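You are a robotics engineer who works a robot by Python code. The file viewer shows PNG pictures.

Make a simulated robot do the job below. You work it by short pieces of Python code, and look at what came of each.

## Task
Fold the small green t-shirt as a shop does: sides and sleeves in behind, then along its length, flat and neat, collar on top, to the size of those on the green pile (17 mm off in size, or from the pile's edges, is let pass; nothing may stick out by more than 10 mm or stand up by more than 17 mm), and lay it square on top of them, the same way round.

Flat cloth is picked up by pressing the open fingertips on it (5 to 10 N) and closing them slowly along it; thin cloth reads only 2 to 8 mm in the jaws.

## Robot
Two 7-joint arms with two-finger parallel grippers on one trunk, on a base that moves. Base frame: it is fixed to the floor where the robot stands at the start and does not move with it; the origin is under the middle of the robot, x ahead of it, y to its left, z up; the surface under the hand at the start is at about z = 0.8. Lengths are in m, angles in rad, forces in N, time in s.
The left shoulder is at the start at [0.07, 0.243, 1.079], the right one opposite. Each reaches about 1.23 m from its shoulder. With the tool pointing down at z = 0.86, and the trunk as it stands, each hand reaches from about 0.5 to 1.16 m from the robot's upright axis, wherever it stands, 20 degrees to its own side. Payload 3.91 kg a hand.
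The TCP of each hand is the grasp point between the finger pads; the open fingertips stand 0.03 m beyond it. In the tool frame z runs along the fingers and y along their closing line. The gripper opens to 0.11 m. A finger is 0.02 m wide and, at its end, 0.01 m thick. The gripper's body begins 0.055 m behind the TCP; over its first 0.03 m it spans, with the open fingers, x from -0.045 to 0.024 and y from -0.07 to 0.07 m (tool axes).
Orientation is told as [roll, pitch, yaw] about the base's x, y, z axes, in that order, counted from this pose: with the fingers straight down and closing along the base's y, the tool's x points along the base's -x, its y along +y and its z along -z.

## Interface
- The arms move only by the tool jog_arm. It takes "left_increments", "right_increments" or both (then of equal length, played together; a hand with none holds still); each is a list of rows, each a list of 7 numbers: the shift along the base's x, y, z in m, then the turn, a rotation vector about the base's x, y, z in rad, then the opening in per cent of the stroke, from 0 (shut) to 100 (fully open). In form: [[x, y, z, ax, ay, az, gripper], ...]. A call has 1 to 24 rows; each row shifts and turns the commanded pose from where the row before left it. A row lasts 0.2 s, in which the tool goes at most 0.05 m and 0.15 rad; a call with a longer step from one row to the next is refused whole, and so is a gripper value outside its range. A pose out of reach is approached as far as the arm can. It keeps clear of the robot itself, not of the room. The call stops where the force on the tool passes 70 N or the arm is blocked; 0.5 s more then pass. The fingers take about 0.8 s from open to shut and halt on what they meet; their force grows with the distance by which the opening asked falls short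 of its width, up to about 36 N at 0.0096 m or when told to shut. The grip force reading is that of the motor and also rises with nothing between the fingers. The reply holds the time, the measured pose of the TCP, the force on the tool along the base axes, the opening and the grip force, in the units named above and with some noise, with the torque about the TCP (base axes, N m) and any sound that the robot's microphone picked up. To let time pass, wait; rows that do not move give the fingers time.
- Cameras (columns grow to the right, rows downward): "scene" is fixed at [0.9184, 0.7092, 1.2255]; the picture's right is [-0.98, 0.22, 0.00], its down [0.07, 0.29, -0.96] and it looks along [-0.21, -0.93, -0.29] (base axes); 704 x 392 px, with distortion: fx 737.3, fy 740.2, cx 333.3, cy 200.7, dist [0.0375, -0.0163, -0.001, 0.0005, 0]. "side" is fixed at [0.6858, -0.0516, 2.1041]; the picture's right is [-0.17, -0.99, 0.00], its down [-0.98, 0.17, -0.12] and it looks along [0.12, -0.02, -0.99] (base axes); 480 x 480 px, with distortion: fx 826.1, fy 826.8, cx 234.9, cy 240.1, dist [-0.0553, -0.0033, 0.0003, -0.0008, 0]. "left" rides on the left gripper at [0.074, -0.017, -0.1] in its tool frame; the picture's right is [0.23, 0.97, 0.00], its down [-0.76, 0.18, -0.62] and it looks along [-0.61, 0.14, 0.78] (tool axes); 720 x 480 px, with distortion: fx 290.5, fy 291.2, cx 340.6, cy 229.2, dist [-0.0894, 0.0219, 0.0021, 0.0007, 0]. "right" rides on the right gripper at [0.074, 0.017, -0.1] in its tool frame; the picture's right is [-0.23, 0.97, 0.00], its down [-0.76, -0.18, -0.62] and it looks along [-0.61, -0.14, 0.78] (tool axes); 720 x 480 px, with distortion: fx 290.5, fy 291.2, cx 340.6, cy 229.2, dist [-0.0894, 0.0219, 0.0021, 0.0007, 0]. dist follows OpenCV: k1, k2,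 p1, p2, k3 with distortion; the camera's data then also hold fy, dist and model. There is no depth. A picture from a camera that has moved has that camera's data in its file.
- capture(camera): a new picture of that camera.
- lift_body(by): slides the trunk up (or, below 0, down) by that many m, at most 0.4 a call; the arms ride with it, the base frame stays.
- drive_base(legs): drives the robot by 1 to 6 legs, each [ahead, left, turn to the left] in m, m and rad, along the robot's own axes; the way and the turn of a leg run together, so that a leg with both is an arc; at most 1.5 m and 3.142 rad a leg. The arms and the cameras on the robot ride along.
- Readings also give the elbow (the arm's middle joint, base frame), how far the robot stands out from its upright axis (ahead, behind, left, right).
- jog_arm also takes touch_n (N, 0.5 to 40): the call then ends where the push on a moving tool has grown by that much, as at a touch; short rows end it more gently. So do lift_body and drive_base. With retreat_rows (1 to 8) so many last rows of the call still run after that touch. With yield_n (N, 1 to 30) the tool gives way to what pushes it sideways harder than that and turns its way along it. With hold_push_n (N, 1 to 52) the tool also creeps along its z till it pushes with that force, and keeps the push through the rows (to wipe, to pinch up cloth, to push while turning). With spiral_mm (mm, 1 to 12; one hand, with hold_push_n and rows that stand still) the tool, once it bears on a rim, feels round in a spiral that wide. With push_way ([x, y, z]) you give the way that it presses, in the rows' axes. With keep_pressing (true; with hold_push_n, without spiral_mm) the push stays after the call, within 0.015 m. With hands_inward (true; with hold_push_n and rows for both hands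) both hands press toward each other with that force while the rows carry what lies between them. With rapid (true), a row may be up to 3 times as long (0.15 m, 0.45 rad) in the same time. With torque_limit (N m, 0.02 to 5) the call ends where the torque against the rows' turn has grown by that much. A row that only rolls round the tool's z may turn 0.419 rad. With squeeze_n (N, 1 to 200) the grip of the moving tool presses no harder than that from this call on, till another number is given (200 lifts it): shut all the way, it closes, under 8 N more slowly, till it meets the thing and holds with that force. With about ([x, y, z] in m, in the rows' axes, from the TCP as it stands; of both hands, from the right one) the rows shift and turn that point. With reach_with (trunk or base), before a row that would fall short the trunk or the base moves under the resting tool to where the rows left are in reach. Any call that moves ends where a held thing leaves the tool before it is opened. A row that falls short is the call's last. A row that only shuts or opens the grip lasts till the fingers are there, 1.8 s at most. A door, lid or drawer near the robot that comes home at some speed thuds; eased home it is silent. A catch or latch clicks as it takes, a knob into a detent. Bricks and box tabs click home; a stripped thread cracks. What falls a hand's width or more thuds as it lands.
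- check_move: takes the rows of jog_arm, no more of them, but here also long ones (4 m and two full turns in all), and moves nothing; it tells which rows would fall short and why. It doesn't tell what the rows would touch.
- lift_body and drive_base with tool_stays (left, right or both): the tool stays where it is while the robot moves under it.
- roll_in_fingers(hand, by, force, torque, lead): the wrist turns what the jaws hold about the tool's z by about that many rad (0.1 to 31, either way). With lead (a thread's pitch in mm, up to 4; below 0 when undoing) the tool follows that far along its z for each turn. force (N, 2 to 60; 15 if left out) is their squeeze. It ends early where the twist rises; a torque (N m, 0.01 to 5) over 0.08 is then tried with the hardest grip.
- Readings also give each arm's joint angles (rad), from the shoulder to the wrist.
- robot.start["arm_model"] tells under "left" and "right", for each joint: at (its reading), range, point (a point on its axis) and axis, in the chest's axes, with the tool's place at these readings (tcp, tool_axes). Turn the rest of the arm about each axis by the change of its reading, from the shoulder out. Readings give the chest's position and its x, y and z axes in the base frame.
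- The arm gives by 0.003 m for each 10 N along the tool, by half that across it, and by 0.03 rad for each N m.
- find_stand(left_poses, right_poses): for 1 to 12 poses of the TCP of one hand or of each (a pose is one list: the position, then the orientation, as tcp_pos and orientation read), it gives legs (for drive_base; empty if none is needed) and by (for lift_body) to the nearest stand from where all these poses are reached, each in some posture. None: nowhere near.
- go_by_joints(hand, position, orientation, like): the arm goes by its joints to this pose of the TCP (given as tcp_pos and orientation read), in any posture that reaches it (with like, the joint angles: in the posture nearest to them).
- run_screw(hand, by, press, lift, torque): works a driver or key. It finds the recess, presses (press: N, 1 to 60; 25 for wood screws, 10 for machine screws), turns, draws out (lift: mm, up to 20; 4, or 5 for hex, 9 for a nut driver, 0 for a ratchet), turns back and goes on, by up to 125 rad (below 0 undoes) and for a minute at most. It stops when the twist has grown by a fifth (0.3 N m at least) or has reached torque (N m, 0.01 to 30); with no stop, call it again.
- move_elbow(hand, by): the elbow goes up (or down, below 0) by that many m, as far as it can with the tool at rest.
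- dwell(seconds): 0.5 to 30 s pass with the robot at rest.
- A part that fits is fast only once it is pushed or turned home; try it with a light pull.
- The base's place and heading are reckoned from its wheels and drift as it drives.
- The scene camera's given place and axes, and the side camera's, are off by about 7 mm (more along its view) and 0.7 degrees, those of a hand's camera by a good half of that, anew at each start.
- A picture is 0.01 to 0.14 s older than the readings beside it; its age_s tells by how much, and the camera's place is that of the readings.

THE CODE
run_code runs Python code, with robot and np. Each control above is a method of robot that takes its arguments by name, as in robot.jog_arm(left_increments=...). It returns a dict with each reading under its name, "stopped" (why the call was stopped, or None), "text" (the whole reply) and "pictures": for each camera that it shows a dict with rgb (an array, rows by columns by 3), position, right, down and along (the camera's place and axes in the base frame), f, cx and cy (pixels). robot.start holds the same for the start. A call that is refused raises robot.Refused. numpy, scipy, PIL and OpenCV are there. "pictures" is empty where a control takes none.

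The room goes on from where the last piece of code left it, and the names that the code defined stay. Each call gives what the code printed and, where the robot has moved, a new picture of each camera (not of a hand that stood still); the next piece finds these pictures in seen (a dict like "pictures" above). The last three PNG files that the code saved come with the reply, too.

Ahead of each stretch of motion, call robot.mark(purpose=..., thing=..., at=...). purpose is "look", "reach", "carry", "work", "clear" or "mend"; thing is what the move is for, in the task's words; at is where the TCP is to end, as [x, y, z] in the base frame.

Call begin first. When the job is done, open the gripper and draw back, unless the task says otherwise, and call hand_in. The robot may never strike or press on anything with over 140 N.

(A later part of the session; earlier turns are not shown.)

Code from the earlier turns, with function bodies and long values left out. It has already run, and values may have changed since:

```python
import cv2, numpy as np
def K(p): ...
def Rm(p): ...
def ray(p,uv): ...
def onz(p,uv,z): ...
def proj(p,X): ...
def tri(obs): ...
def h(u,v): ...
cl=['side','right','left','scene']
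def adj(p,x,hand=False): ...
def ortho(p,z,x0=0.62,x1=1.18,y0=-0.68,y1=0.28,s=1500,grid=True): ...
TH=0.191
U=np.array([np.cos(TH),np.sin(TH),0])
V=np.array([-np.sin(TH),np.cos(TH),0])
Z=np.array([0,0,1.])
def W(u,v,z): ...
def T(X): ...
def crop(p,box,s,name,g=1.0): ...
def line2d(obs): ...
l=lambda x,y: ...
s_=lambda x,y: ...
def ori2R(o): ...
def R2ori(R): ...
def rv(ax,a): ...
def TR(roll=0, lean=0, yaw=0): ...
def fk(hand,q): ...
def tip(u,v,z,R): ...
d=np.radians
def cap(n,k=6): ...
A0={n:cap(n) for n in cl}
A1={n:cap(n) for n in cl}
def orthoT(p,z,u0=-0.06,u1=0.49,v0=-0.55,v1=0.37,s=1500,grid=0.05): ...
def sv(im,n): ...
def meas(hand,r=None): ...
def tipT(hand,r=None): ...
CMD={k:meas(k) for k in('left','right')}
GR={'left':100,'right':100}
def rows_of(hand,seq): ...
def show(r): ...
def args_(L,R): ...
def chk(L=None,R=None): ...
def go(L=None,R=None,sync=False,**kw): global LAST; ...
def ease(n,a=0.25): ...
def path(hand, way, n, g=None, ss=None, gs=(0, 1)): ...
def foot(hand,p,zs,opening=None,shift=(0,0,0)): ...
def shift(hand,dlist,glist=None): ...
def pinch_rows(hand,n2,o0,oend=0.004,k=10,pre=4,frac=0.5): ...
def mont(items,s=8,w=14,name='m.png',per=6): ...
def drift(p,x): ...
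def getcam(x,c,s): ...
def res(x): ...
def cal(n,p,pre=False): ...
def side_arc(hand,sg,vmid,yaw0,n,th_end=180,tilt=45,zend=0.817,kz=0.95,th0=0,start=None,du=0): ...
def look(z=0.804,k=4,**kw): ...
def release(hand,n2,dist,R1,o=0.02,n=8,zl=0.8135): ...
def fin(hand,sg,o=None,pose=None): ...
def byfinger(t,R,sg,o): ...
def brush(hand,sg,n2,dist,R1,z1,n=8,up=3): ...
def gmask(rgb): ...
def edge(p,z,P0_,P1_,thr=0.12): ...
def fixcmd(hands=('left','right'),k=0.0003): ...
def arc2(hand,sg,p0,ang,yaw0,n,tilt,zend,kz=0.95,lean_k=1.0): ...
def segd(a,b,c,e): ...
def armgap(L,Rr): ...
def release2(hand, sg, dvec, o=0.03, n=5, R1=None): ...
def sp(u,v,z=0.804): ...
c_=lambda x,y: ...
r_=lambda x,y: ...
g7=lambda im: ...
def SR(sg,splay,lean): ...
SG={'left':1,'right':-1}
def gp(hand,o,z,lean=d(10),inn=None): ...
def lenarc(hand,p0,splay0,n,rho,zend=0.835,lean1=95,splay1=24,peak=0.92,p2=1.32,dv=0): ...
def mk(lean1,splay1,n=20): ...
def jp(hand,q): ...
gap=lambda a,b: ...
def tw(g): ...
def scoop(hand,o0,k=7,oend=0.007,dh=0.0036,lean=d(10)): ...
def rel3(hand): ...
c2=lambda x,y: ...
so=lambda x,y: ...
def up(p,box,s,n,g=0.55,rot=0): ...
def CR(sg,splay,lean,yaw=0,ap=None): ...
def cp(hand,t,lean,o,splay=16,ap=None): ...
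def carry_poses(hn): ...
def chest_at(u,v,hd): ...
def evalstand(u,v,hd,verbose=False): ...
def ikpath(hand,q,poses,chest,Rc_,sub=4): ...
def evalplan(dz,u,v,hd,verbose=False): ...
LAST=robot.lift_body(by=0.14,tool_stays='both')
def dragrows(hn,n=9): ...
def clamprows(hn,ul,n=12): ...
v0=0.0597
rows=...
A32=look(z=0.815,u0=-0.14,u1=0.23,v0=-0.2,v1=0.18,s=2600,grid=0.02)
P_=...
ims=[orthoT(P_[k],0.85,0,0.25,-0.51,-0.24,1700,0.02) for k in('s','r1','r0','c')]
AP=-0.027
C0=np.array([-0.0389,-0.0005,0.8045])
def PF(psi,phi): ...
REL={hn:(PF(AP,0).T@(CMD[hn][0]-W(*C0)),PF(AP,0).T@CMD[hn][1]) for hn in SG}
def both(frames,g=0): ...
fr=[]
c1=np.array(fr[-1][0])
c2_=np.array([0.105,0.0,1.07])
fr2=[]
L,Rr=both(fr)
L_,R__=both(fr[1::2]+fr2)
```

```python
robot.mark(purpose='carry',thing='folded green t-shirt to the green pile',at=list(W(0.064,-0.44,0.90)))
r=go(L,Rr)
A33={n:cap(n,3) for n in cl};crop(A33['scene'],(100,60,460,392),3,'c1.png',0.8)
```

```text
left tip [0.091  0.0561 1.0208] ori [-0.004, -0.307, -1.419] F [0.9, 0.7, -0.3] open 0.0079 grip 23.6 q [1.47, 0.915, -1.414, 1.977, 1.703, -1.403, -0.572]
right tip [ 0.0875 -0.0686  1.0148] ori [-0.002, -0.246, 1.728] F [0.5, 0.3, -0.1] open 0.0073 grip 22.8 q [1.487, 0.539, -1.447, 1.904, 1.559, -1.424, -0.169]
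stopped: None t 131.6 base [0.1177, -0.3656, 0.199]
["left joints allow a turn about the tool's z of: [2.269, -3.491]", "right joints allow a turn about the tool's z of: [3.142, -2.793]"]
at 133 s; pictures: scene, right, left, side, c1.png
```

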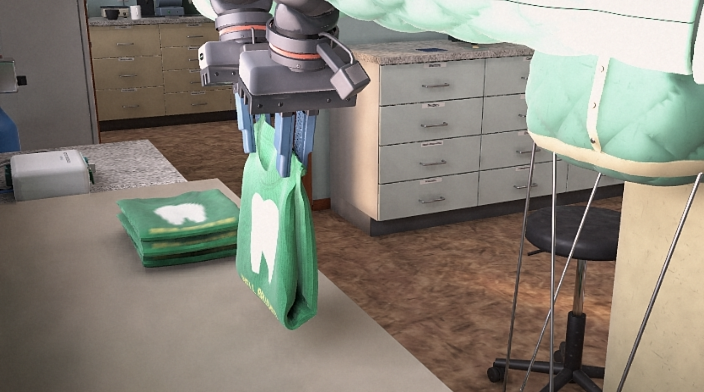

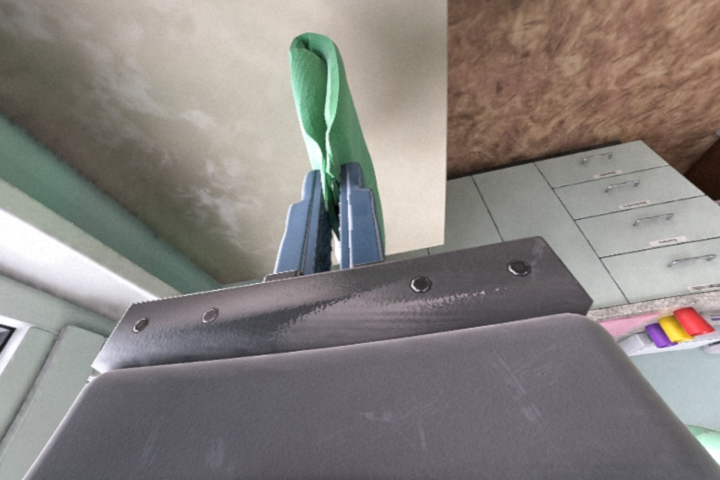

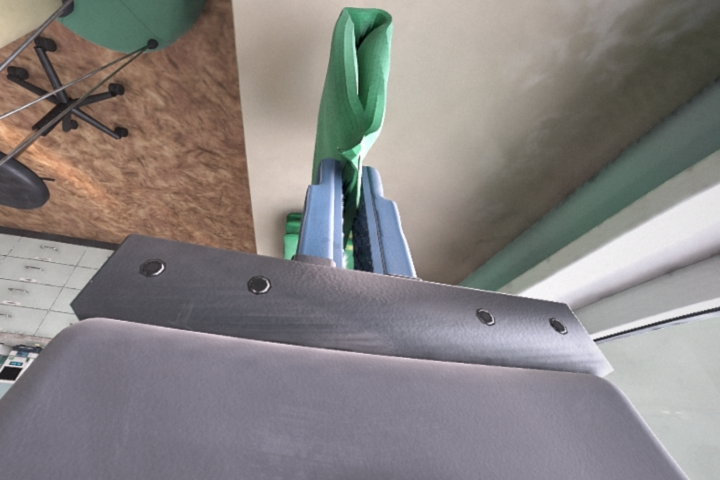

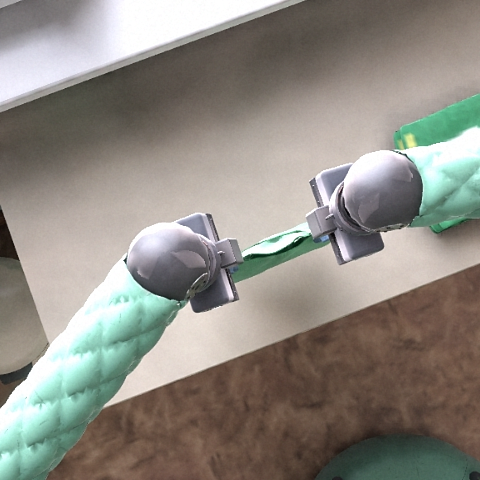

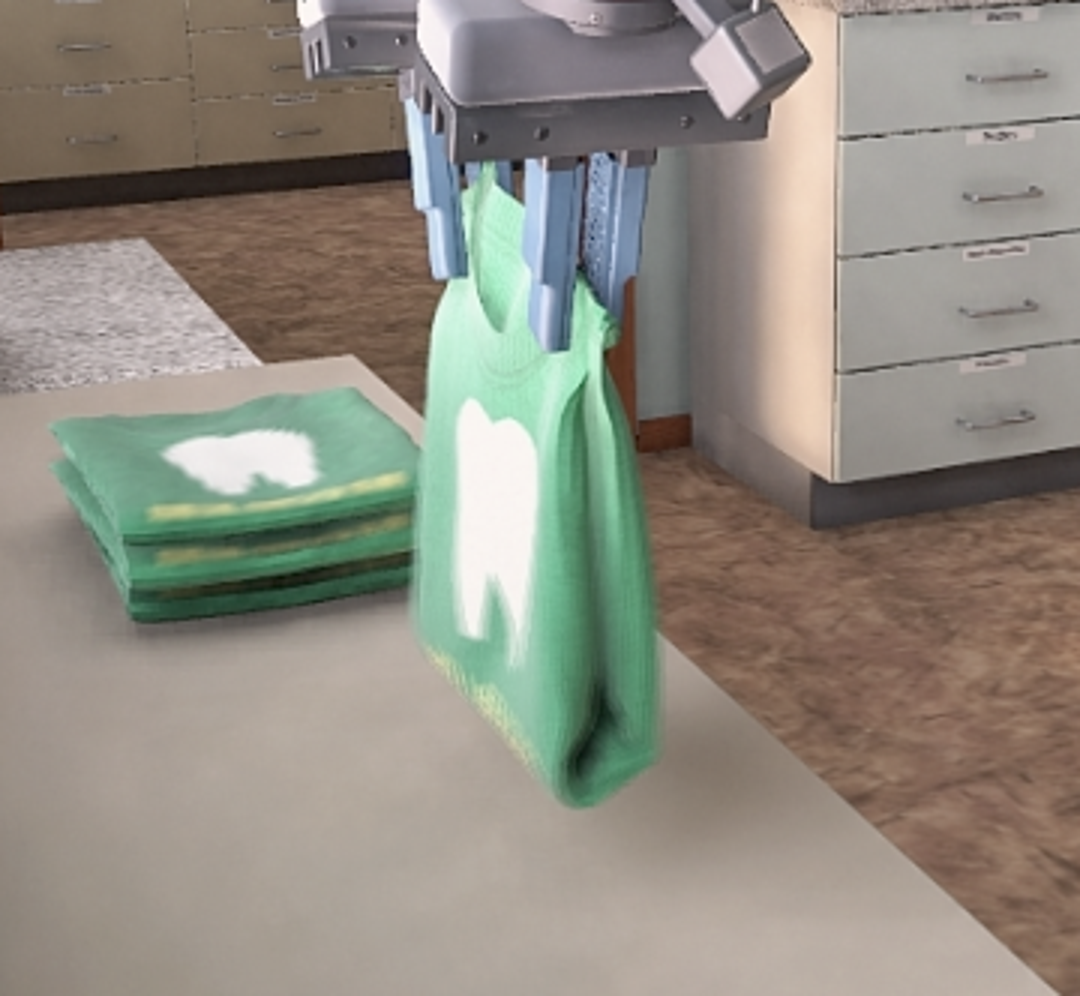

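```python
L,Rr=both(fr2);r=go(L,Rr)
bx,by,bh=LAST['robot x, y, heading'];dv=0.0215*U-0.25*V
leg=[float(dv[:2]@[np.cos(bh),np.sin(bh)]),float(dv[:2]@[-np.sin(bh),np.cos(bh)]),0.0];print(leg)
LAST=robot.drive_base(legs=[leg]);show(LAST)
for k in('left','right'): CMD[k]=meas(k)
```

```text
left tip [0.045  0.0004 1.0722] ori [-0.007, -0.305, 0.18] F [0.0, 0.0, -0.2] open 0.0076 grip 22.7 q [1.597, 0.789, -1.457, 2.206, 1.354, -1.604, 1.379]
right tip [0.1709 0.0005 1.0662] ori [0.004, -0.246, -2.957] F [0.0, 0.2, 0.4] open 0.0069 grip 22.6 q [1.546, 0.23, -1.407, 1.403, 1.744, -1.808, -1.913]
stopped: None t 137.4 base [0.1177, -0.3656, 0.199]
["left joints allow a turn about the tool's z of: [4.363, -1.571]", "right joints allow a turn about the tool's z of: [5.061, -1.047]"]
[0.019499333336934384, -0.2501639982080058, 0.0]
left tip [ 0.069  -0.2512  1.0721] ori [-0.005, -0.305, 0.18] F [-0.1, 0.0, -0.3] open 0.0076 grip 22.8 q [1.597, 0.789, -1.457, 2.206, 1.354, -1.604, 1.379]
right tip [ 0.1948 -0.2508  1.0656] ori [0.004, -0.246, -2.957] F [-0.3, 0.3, 0.1] open 0.0069 grip 22.3 q [1.545, 0.229, -1.407, 1.403, 1.744, -1.806, -1.911]
stopped: None t 140.0 base [0.1916, -0.6039, 0.206]
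at 140 s; pictures: scene, right, left, side
```

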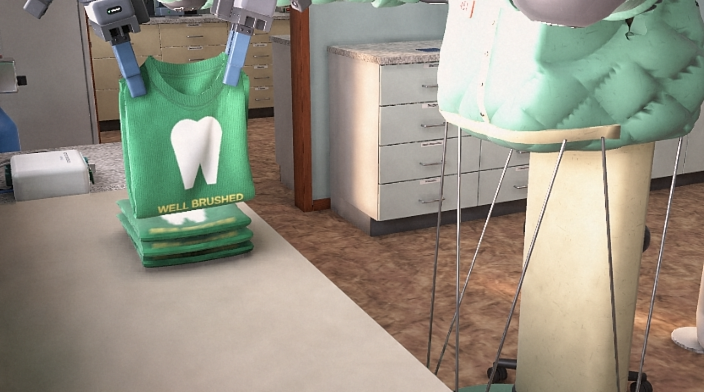

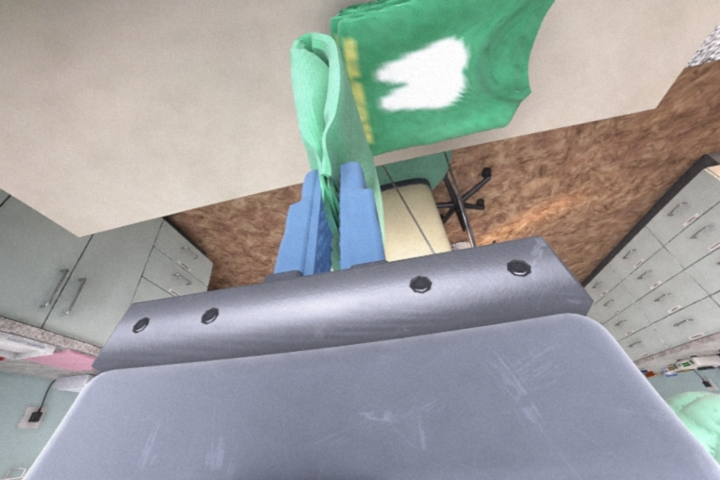

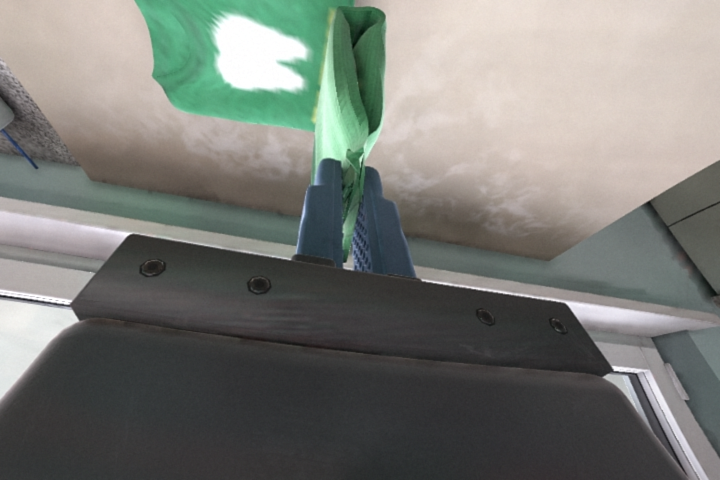

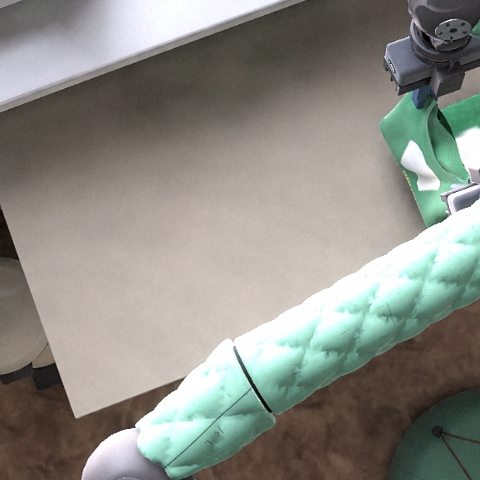

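```python
A34={n:cap(n,3) for n in cl};ps,pc,pl,pr=[cal(n,A34[n]) for n in('side','scene','left','right')]
sv(np.hstack([orthoT(q,0.857,0,0.25,-0.51,-0.2,1900,0.02) for q in(P_['r1'],pr,pl)]),'o2.png')
crop(A34['scene'],(90,20,290,290),4,'c1.png',0.9)
# where the fingertips should appear in the fixed scene camera
for hn in SG: print(hn,proj(pc,W(*fin(hn,SG[hn],0.0075+0.02)))[0])
```

```text
left [233.9941  86.0663]
right [144.45    96.2068]
at 142 s; pictures: o2.png, c1.png
```

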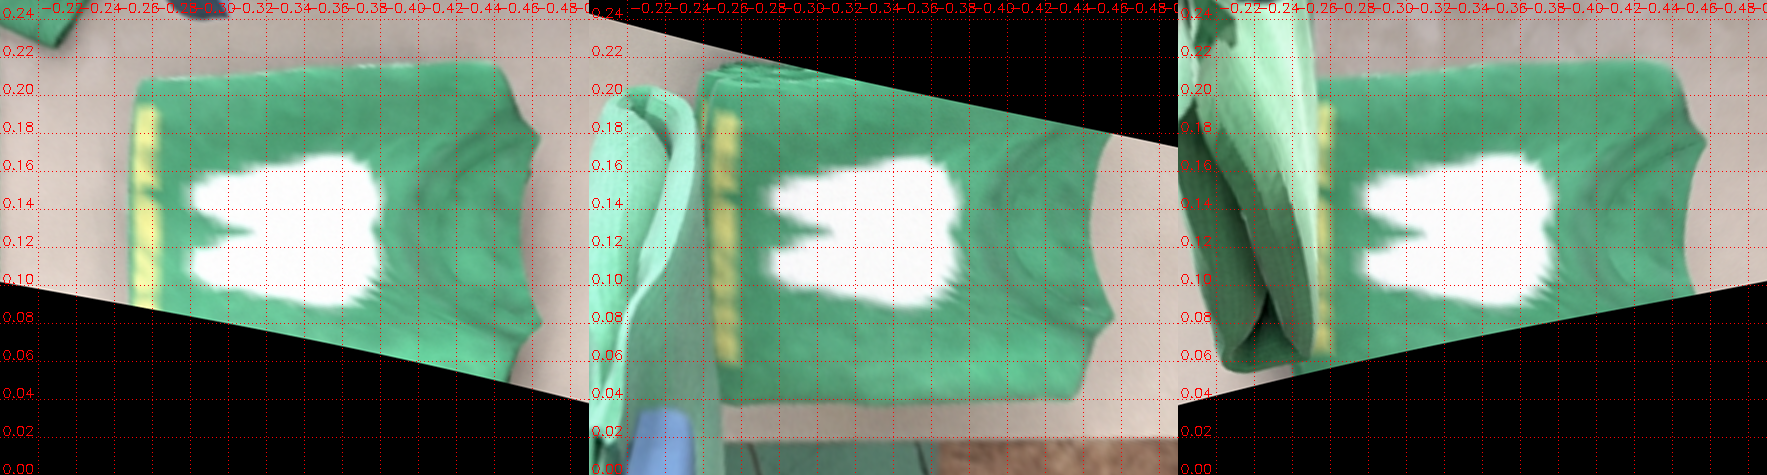

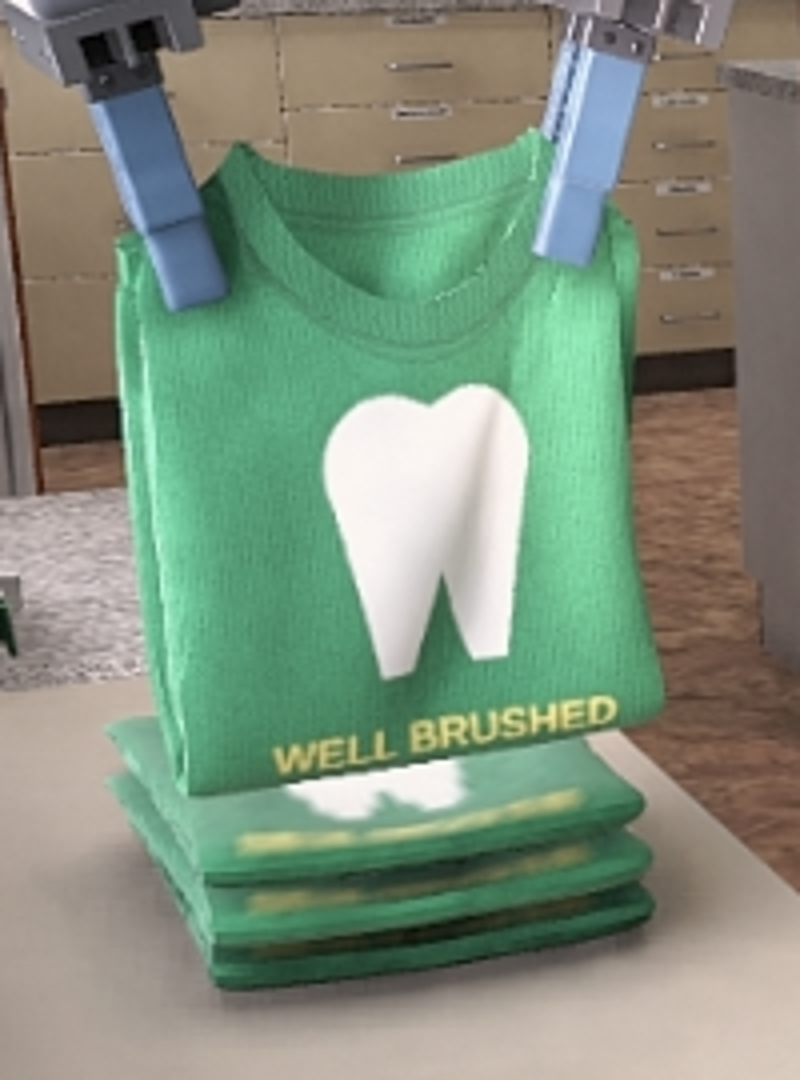

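```python
print(REL)
print(CMD, GR)
print(LAST['text'])
for h in ('left','right'): print(h, tipT(h), meas(h))
```

```text
{'left': (array([-0.031 ,  0.0694,  0.0056]), array([[ 0.3021,  0.1723,  0.9376],
       [ 0.9523, -0.0092, -0.3051],
       [-0.044 ,  0.985 , -0.1668]])), 'right': (array([-0.0256, -0.0729,  0.0045]), array([[ 0.2415, -0.1742,  0.9546],
       [-0.9691,  0.0084,  0.2466],
       [-0.051 , -0.9847, -0.1668]]))}
{'left': (array([ 0.8109, -0.361 ,  1.1007]), array([[-0.9384, -0.1776,  0.2963],
       [-0.1708,  0.9841,  0.0488],
       [-0.3003, -0.0048, -0.9538]])), 'right': (array([ 0.9504, -0.3338,  1.0947]), array([[ 0.9534,  0.1845, -0.2387],
       [ 0.178 , -0.9828, -0.0486],
       [-0.2435,  0.0039, -0.9699]]))} {'left': 0, 'right': 0}
time_s: 140.0
left_tcp_pos: [0.8109, -0.361, 1.1007]
left_orientation: [-0.005, -0.305, 0.18]
left_ft_force: [-0.1, 0.0, -0.3]
left_torque: [0.0, -0.03, -0.08]
left_opening: 0.0076
left_finger_force: 22.8
left_joint angles: [1.597, 0.789, -1.457, 2.206, 1.354, -1.604, 1.379]
left_elbow: [0.535, 0.079, 1.239]
right_tcp_pos: [0.9504, -0.3338, 1.0947]
right_orientation: [0.004, -0.246, -2.957]
right_ft_force: [-0.3, 0.3, 0.1]
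right_torque: [-0.05, -0.03, -0.06]
right_opening: 0.0069
right_finger_force: 22.3
right_joint angles: [1.545, 0.229, -1.407, 1.403, 1.744, -1.806, -1.911]
right_elbow: [0.849, -0.806, 1.216]
trunk travel left (down, up): [-0.668, 0.272]
robot x, y, heading: [0.1916, -0.6039, 0.206]
stands out: [0.92, 0.27, 0.68, 0.41]
chest position: [0.2023, -0.6013, 1.2227]
chest axes: [[0.9793, 0.2022, -0.011], [-0.2023, 0.9793, -0.0015], [0.0104, 0.0036, 0.9999]]
left [ 0.069  -0.2512  1.0721] (array([ 0.8109, -0.361 ,  1.1007]), array([[-0.9384, -0.1776,  0.2963],
       [-0.1708,  0.9841,  0.0488],
       [-0.3003, -0.0048, -0.9538]]))
right [ 0.1948 -0.2508  1.0656] (array([ 0.9504, -0.3338,  1.0947]), array([[ 0.9534,  0.1845, -0.2387],
       [ 0.178 , -0.9828, -0.0486],
       [-0.2435,  0.0039, -0.9699]]))
at 142 s; pictures: none, as the robot has not moved
```

```python
import dis
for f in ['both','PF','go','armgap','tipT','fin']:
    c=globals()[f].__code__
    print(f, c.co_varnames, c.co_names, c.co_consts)
ps=cap('side',4); pc=cap('scene',4); pl=cap('left',4); pr=cap('right',4)
print(ps.keys())
from PIL import Image
def up(im,s): 
    import cv2
    return cv2.resize(np.clip(im,0,255).astype(np.uint8),None,fx=s,fy=s,interpolation=cv2.INTER_CUBIC)
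Image.fromarray(up(pc['rgb'],2)).save('a.png')
Image.fromarray(up(ps['rgb'],2)).save('b.png')
Image.fromarray(np.vstack([up(pl['rgb'],1.5),up(pr['rgb'],1.5)])).save('c.png')
print(PF(np.pi/2,d(80)))
```

```text
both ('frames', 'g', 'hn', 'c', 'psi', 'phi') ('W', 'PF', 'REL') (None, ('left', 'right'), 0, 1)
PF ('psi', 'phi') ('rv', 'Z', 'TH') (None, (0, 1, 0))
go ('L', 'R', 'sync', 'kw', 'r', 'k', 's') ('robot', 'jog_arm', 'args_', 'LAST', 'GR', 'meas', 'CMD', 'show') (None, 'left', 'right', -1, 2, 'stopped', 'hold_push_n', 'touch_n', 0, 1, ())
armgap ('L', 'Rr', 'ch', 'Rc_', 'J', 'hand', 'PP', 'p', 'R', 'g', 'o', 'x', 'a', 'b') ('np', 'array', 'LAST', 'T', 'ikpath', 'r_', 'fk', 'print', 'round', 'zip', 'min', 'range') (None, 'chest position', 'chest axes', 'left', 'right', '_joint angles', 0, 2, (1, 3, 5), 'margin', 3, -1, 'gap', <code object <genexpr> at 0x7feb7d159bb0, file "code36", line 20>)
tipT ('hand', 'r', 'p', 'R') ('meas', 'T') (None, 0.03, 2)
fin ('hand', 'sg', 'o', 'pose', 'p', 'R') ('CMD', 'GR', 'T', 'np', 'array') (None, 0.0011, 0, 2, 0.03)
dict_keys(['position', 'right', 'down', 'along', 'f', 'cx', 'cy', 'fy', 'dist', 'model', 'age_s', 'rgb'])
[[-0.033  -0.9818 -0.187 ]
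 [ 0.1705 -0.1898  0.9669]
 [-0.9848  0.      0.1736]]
at 142 s; pictures: a.png, b.png, c.png
```

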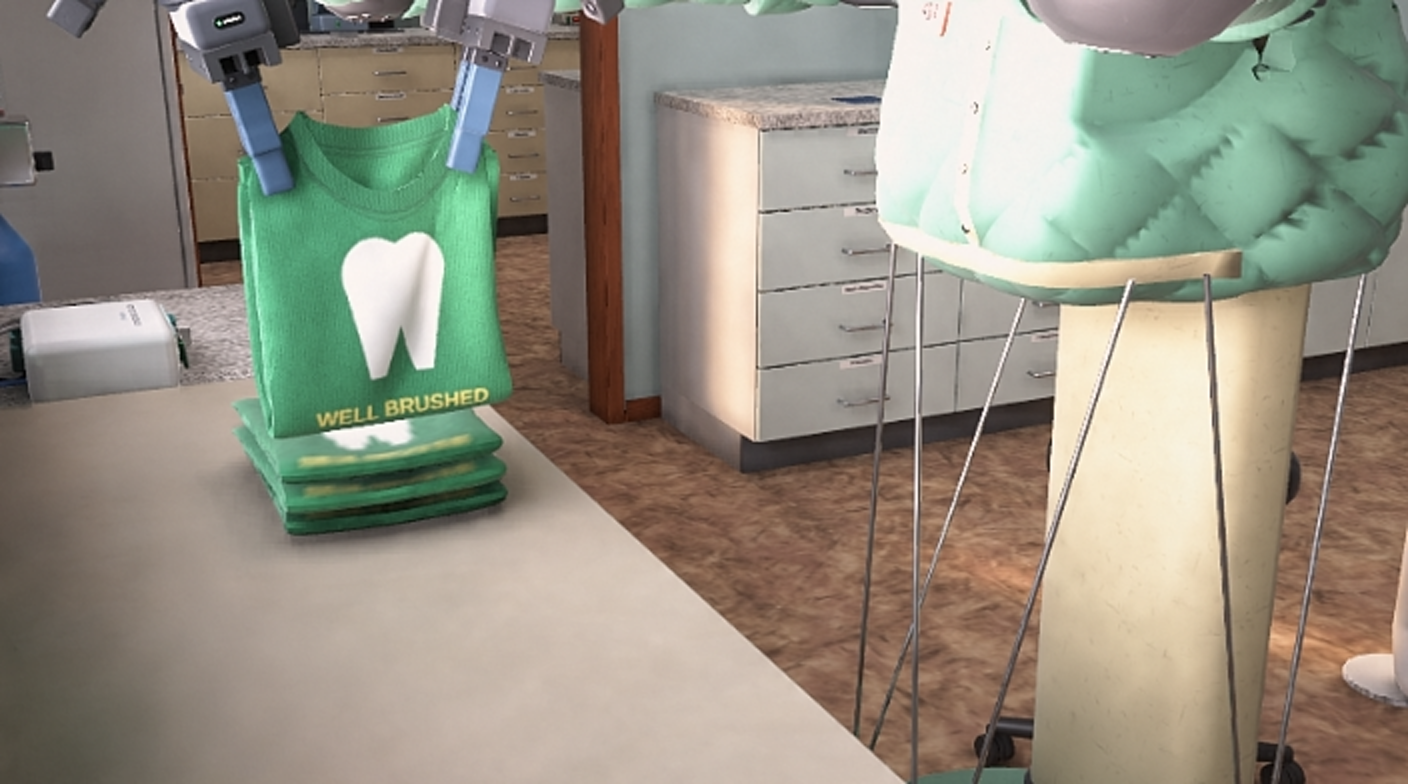

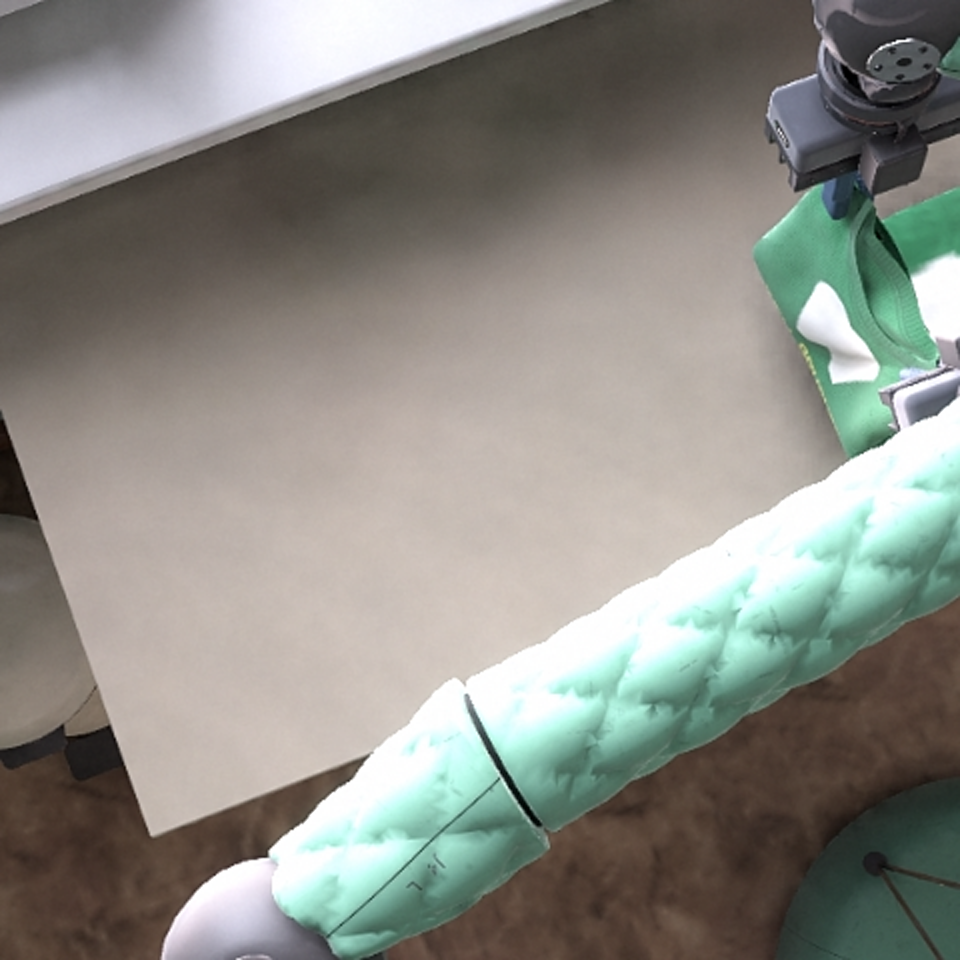

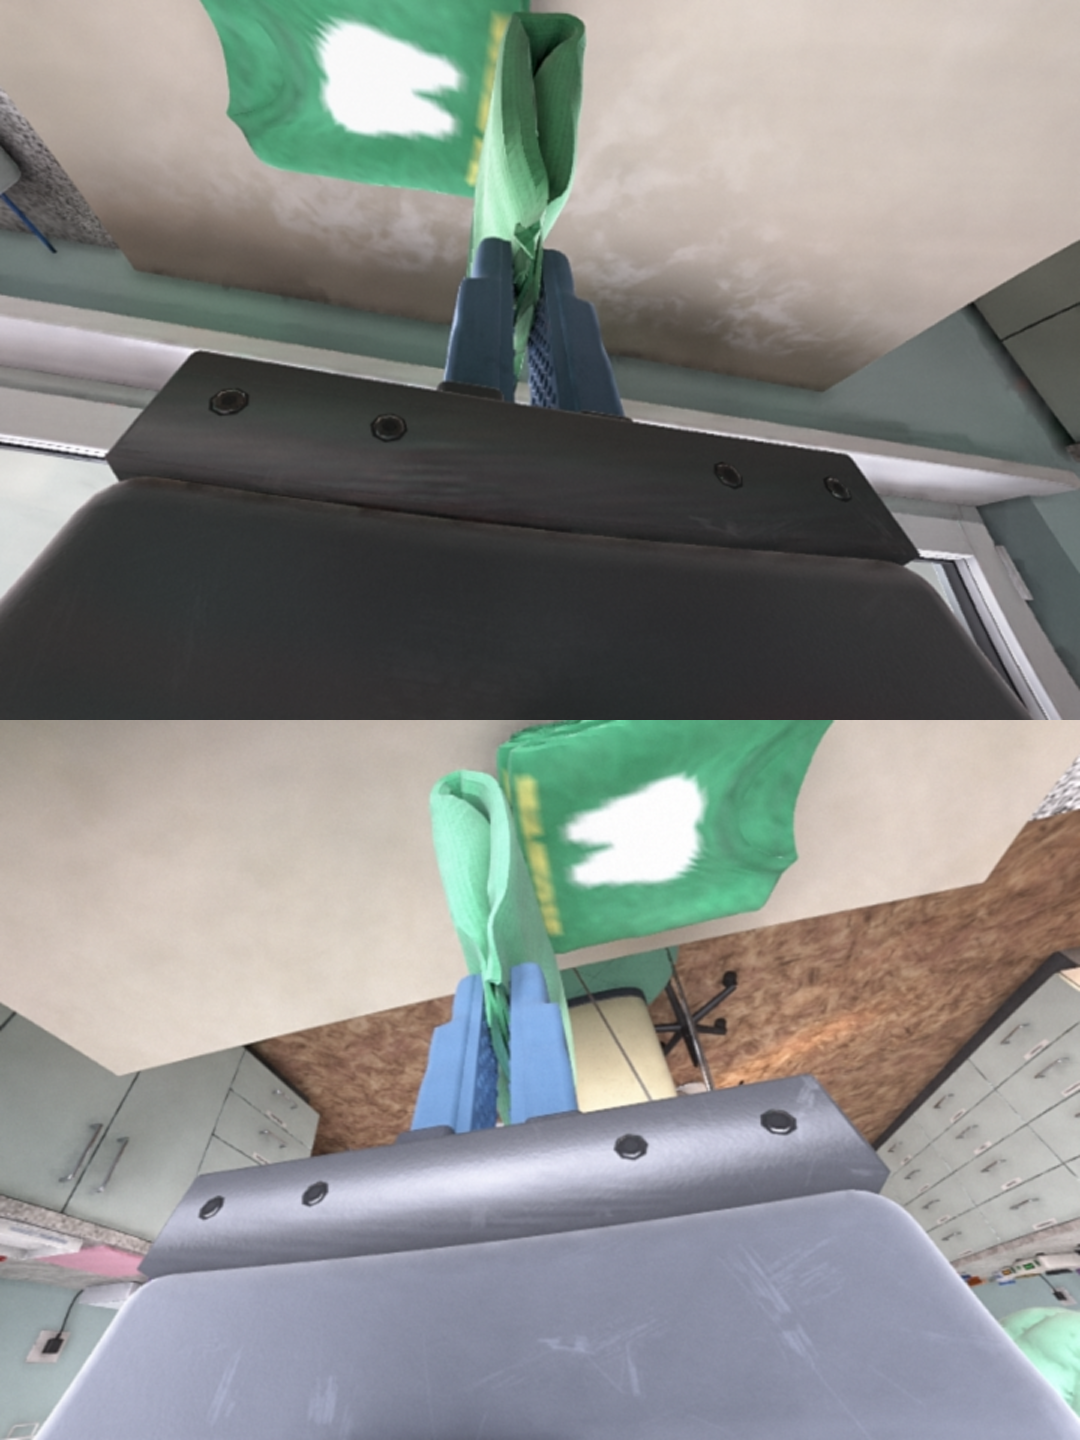

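```python
def onv(p,uv,v):
    a=np.array(onz(p,uv,0.8)); b=np.array(onz(p,uv,1.0))
    return a,b
print(onv(pc,(136,218),0))
print(type(P_), P_.keys())
pcc=cal('scene',pc); psc=cal('side',ps)
print(pcc['position'],pc['position'])
crop(pc,(100,40,280,280),5,'a.png',1.0)
```

```text
(array([[ 0.9859, -0.6145,  0.8   ]]), array([[0.9542, 0.0077, 1.    ]]))
<class 'dict'> dict_keys(['r0', 'r1', 's', 'c'])
[0.9117 0.7099 1.2266] [0.9184 0.7092 1.2255]
at 142 s; pictures: a.png
```

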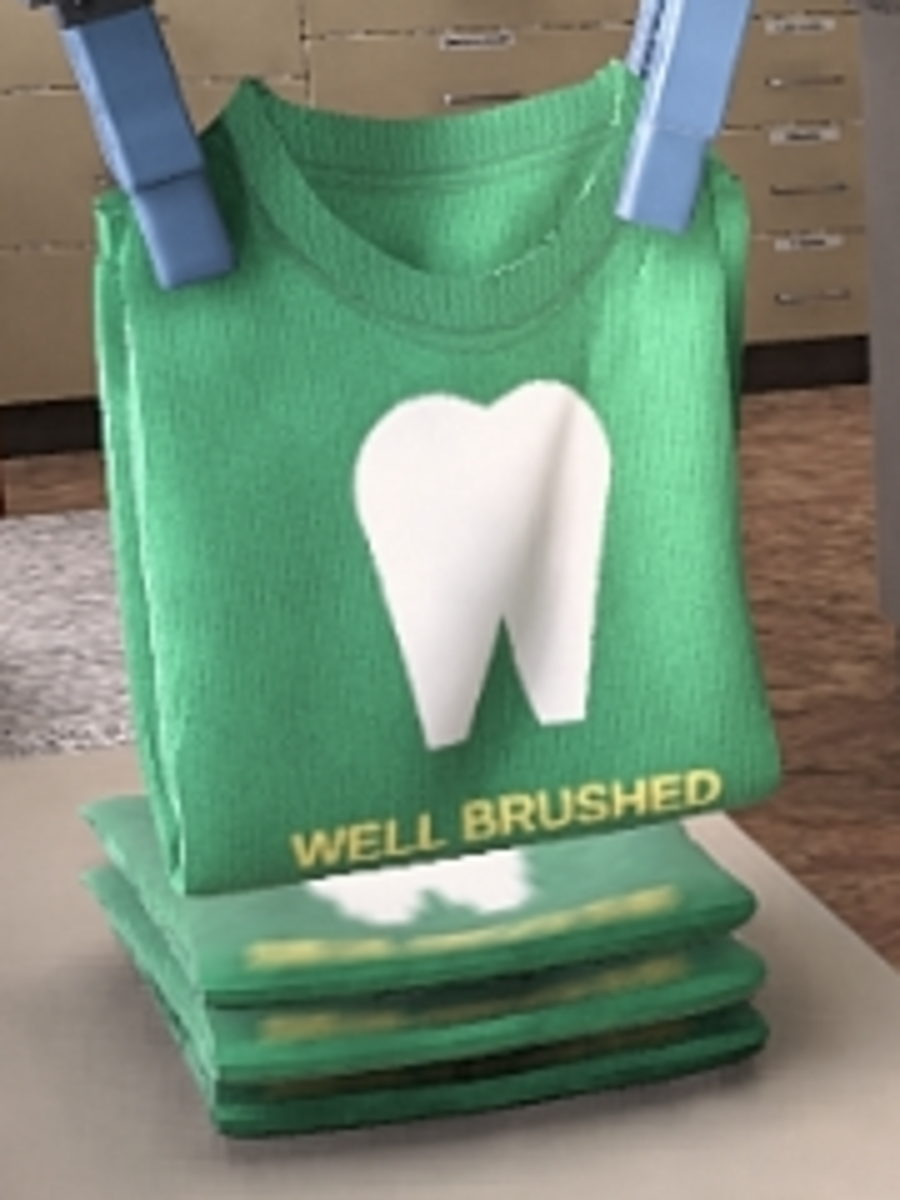

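```python
def onv(p,uv,v):
    a=T(np.array(onz(p,uv,0.8)).reshape(3)); b=T(np.array(onz(p,uv,1.0)).reshape(3))
    if abs(a[1]-b[1])<1e-9: return None
    t=(v-a[1])/(b[1]-a[1]); return a+t*(b-a)
def px(x,y): return (100+(x+0.5)/5-0.5, 40+(y+0.5)/5-0.5)
for n,(x,y),v in [('bot far front',(185,890),-0.235),('bot near front',(778,780),-0.235),('top far lower half',(97,207),-0.257),('top far upper half',(128,290),-0.247),('top near upper',(722,260),-0.247),('top near lower',(748,200),-0.257),
                  ('tip far',(250,80),-0.255),('tip near',(618,62),-0.255),('fingR',(197,282),-0.2385-0.005),('fingL',(652,224),-0.2385-0.005),
                  ('pile fold far',(200,990),-0.27),('pile fold near',(756,905),-0.27),('pile2 far',(215,1060),-0.27),('pile2 near',(766,972),-0.27),('pile3 far',(222,1125),-0.27),('pile3 near',(768,1030),-0.27),('pile sh far',(80,808),-0.465)]:
    print(n, onv(pcc,px(x,y),v).round(4))
print(fin('right',SG['right'],0.0069),fin('left',SG['left'],0.0076))
def lay(vp=-0.250,zt=0.870,v1=-0.418,z0=1.034,u=0.128,phi1=40,p=1.2,n=14,nl=3):
    fr=[]
    c0=np.array([0.129,-0.251,1.07])
    # dense path
    pts=[]
    for t in np.linspace(0,1,30): pts.append([c0[0]+(u-c0[0])*t, c0[1]+(vp-c0[1])*t, c0[2]+(z0-c0[2])*t])
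    for a in np.linspace(0,1,200)[1:]:
        dv=a; dz=(1-a**p)**(1/p)
        pts.append([u,vp+(v1-vp)*dv,zt+(z0-zt)*dz])
    return np.array(pts)
for ph in (40,35,30,25):
    print(ph); 
    L_,R_=both([((0.128,-0.251-0.182*t,1.07-0.2*t),np.pi/2,d(80+(ph-80)*t)) for t in np.linspace(0,1,9)[1:]])
    chk(L_,R_); armgap(L_,R_)
```

```text
bot far front [ 0.2189 -0.235   0.8966]
bot near front [ 0.0439 -0.235   0.9078]
top far lower half [ 0.2238 -0.257   1.0849]
top far upper half [ 0.2189 -0.247   1.0637]
top near upper [ 0.0518 -0.247   1.0618]
top near lower [ 0.0403 -0.257   1.0771]
tip far [ 0.1808 -0.255   1.1172]
tip near [ 0.0778 -0.255   1.1181]
fingR [ 0.201  -0.2435  1.0653]
fingL [ 0.0732 -0.2435  1.0738]
pile fold far [ 0.212  -0.27    0.8541]
pile fold near [ 0.0414 -0.27    0.8572]
pile2 far [ 0.2094 -0.27    0.8317]
pile2 near [ 0.0389 -0.27    0.8347]
pile3 far [ 0.2088 -0.27    0.811 ]
pile3 near [ 0.0389 -0.27    0.8153]
pile sh far [ 0.2187 -0.465   0.8554]
[ 0.1948 -0.2473  1.0656] [ 0.069  -0.2474  1.0721]
40
left_increments 8 max step 0.0365 0.094
right_increments 8 max step 0.036 0.091
every row is in reach
left margin [0.34 0.37 0.41 0.42 0.41 0.39 0.37 0.33] [ 1.78 -0.01 -2.16  1.78  1.44 -1.68  1.62]
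right margin [0.35 0.46 0.54 0.61 0.66 0.7  0.61 0.51] [ 1.14  0.68 -1.3   1.56  1.92 -1.25 -2.49]
gap [0.142 0.142 0.142 0.142 0.142 0.142 0.142 0.142]
35
left_increments 8 max step 0.0369 0.104
right_increments 8 max step 0.0363 0.102
every row is in reach
left margin [0.35 0.38 0.41 0.4  0.39 0.37 0.34 0.29] [ 1.79 -0.06 -2.19  1.75  1.47 -1.72  1.6 ]
right margin [0.36 0.47 0.56 0.63 0.68 0.66 0.56 0.45] [ 1.08  0.68 -1.22  1.55  1.95 -1.25 -2.55]
gap [0.142 0.142 0.142 0.142 0.142 0.142 0.142 0.142]
30
left_increments 8 max step 0.0372 0.115
right_increments 8 max step 0.0366 0.112
every row is in reach
left margin [0.35 0.38 0.4  0.39 0.38 0.35 0.31 0.25] [ 1.8  -0.1  -2.23  1.72  1.5  -1.76  1.58]
right margin [0.37 0.48 0.57 0.64 0.7  0.63 0.51 0.4 ] [ 1.01  0.67 -1.14  1.54  1.98 -1.24 -2.6 ]
gap [0.142 0.142 0.142 0.142 0.142 0.142 0.142 0.142]
25
left_increments 8 max step 0.0376 0.126
right_increments 8 max step 0.0369 0.123
every row is in reach
left margin [0.35 0.38 0.39 0.38 0.36 0.33 0.27 0.2 ] [ 1.8  -0.15 -2.26  1.68  1.53 -1.81  1.56]
right margin [0.37 0.49 0.59 0.66 0.7  0.59 0.47 0.34] [ 0.94  0.66 -1.06  1.53  2.   -1.25 -2.66]
gap [0.142 0.142 0.142 0.142 0.142 0.142 0.142 0.142]
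at 142 s; pictures: scene, side
```

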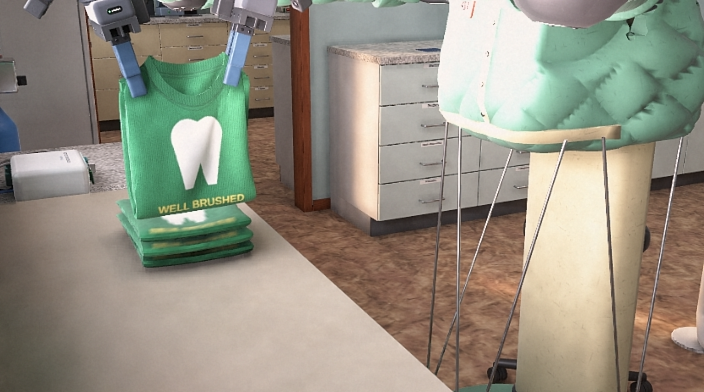

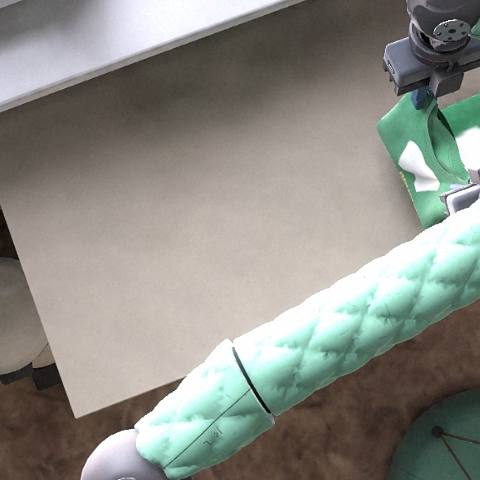

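```python
vp,zt,v1,z0,uc,pw=-0.250,0.868,-0.420,1.027,0.126,1.2
def laypt(a):
    return np.array([uc,vp+(v1-vp)*a,zt+(z0-zt)*(1-a**pw)**(1/pw)]), 80-50*a**1.4
c0=np.array([0.129,-0.251,1.07])
D=[np.r_[c0+(np.array([uc,vp,z0])-c0)*t,80,0.004*(1-t)] for t in np.linspace(0,1,40)]
for a in np.linspace(0,0.68,150)[1:]:
    c,ph=laypt(a); D.append(np.r_[c,ph,0])
D=np.array(D)
s=np.r_[0,np.cumsum(np.linalg.norm(np.diff(D[:,:3],axis=0),axis=1))]
e=np.array(ease(16,0.25)); print(e.round(3), s[-1])
F=[np.array([np.interp(x*s[-1],s,D[:,k]) for k in range(5)]) for x in e]
frames=[(f[:3],np.pi/2+f[4],d(f[3])) for f in F]
for f in F: print(f.round(4))
L_,R_=both(frames)
chk(L_,R_); armgap(L_,R_)
cE=frames[-1][0]
robot.mark(purpose='carry',thing='folded green t-shirt onto the green pile',at=[float(x) for x in both([((uc,-0.433,0.866),np.pi/2,d(30))])[1][0][0]])
r=go(L_,R_)
ps=cap('side',4); pc=cap('scene',4); pl=cap('left',4); pr=cap('right',4)
crop(pc,(80,110,290,290),5,'a.png',1.0)
Image.fromarray(np.vstack([up(pl['rgb'][:300],1.6),up(pr['rgb'][:300],1.6)])).save('c.png')
crop(ps,(340,40,480,260),5,'b.png',1.0)
```

```text
[0.019 0.056 0.11  0.181 0.261 0.341 0.42  0.5   0.58  0.66  0.74  0.82  0.891 0.945 0.981 1.   ] 0.19008729828523713
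[ 0.1287 -0.2509  1.0664 80.      0.0037]
[ 0.1283 -0.2508  1.0594 80.      0.003 ]
[ 0.1276 -0.2505  1.0492 80.      0.0021]
[ 0.1266 -0.2502  1.0357 80.      0.0008]
[ 0.126  -0.256   1.0246 79.5397  0.    ]
[ 0.126  -0.2692  1.0172 77.6338  0.    ]
[ 0.126  -0.282   1.009  75.1842  0.    ]
[ 0.126  -0.2943  1.0001 72.3904  0.    ]
[ 0.126  -0.3064  0.9909 69.3427  0.    ]
[ 0.126  -0.3181  0.9813 66.0969  0.    ]
[ 0.126  -0.3297  0.9715 62.6926  0.    ]
[ 0.126  -0.341   0.9613 59.1612  0.    ]
[ 0.126  -0.3508  0.9521 55.9318  0.    ]
[ 0.126  -0.3582  0.945  53.4489  0.    ]
[ 0.126  -0.3631  0.9401 51.752   0.    ]
[ 0.126  -0.3656  0.9375 50.8605  0.    ]
left_increments 16 max step 0.017 0.062
right_increments 16 max step 0.0167 0.062
every row is in reach
left margin [0.33 0.32 0.32 0.31 0.32 0.33 0.34 0.36 0.38 0.4  0.43 0.45 0.43 0.43 0.42 0.42] [ 1.87  0.23 -2.08  1.98  1.41 -1.59  1.61]
right margin [0.29 0.36 0.4  0.43 0.45 0.48 0.51 0.54 0.57 0.6  0.63 0.65 0.68 0.69 0.69 0.69] [ 1.34  0.57 -1.43  1.58  1.88 -1.32 -2.26]
gap [0.142 0.142 0.142 0.142 0.142 0.142 0.142 0.142 0.142 0.142 0.142 0.142 0.142 0.142 0.142 0.142]
left tip [ 0.0656 -0.3671  0.9403] ori [0.527, -0.265, 0.03] F [-1.7, -0.1, -0.2] open 0.0076 grip 23.0 q [1.74, 0.302, -1.927, 2.004, 1.312, -1.749, 1.597]
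right tip [ 0.1904 -0.3639  0.934 ] ori [-0.527, -0.222, -2.833] F [0.5, 0.7, 0.5] open 0.0069 grip 22.4 q [1.23, 0.559, -1.26, 1.607, 1.768, -1.412, -2.211]
stopped: None t 145.9 base [0.1915, -0.6036, 0.206]
["left joints allow a turn about the tool's z of: [4.538, -1.396]", "right joints allow a turn about the tool's z of: [5.76, -0.698]"]
at 146 s; pictures: scene, right, left, side, a.png, c.png, b.png
```

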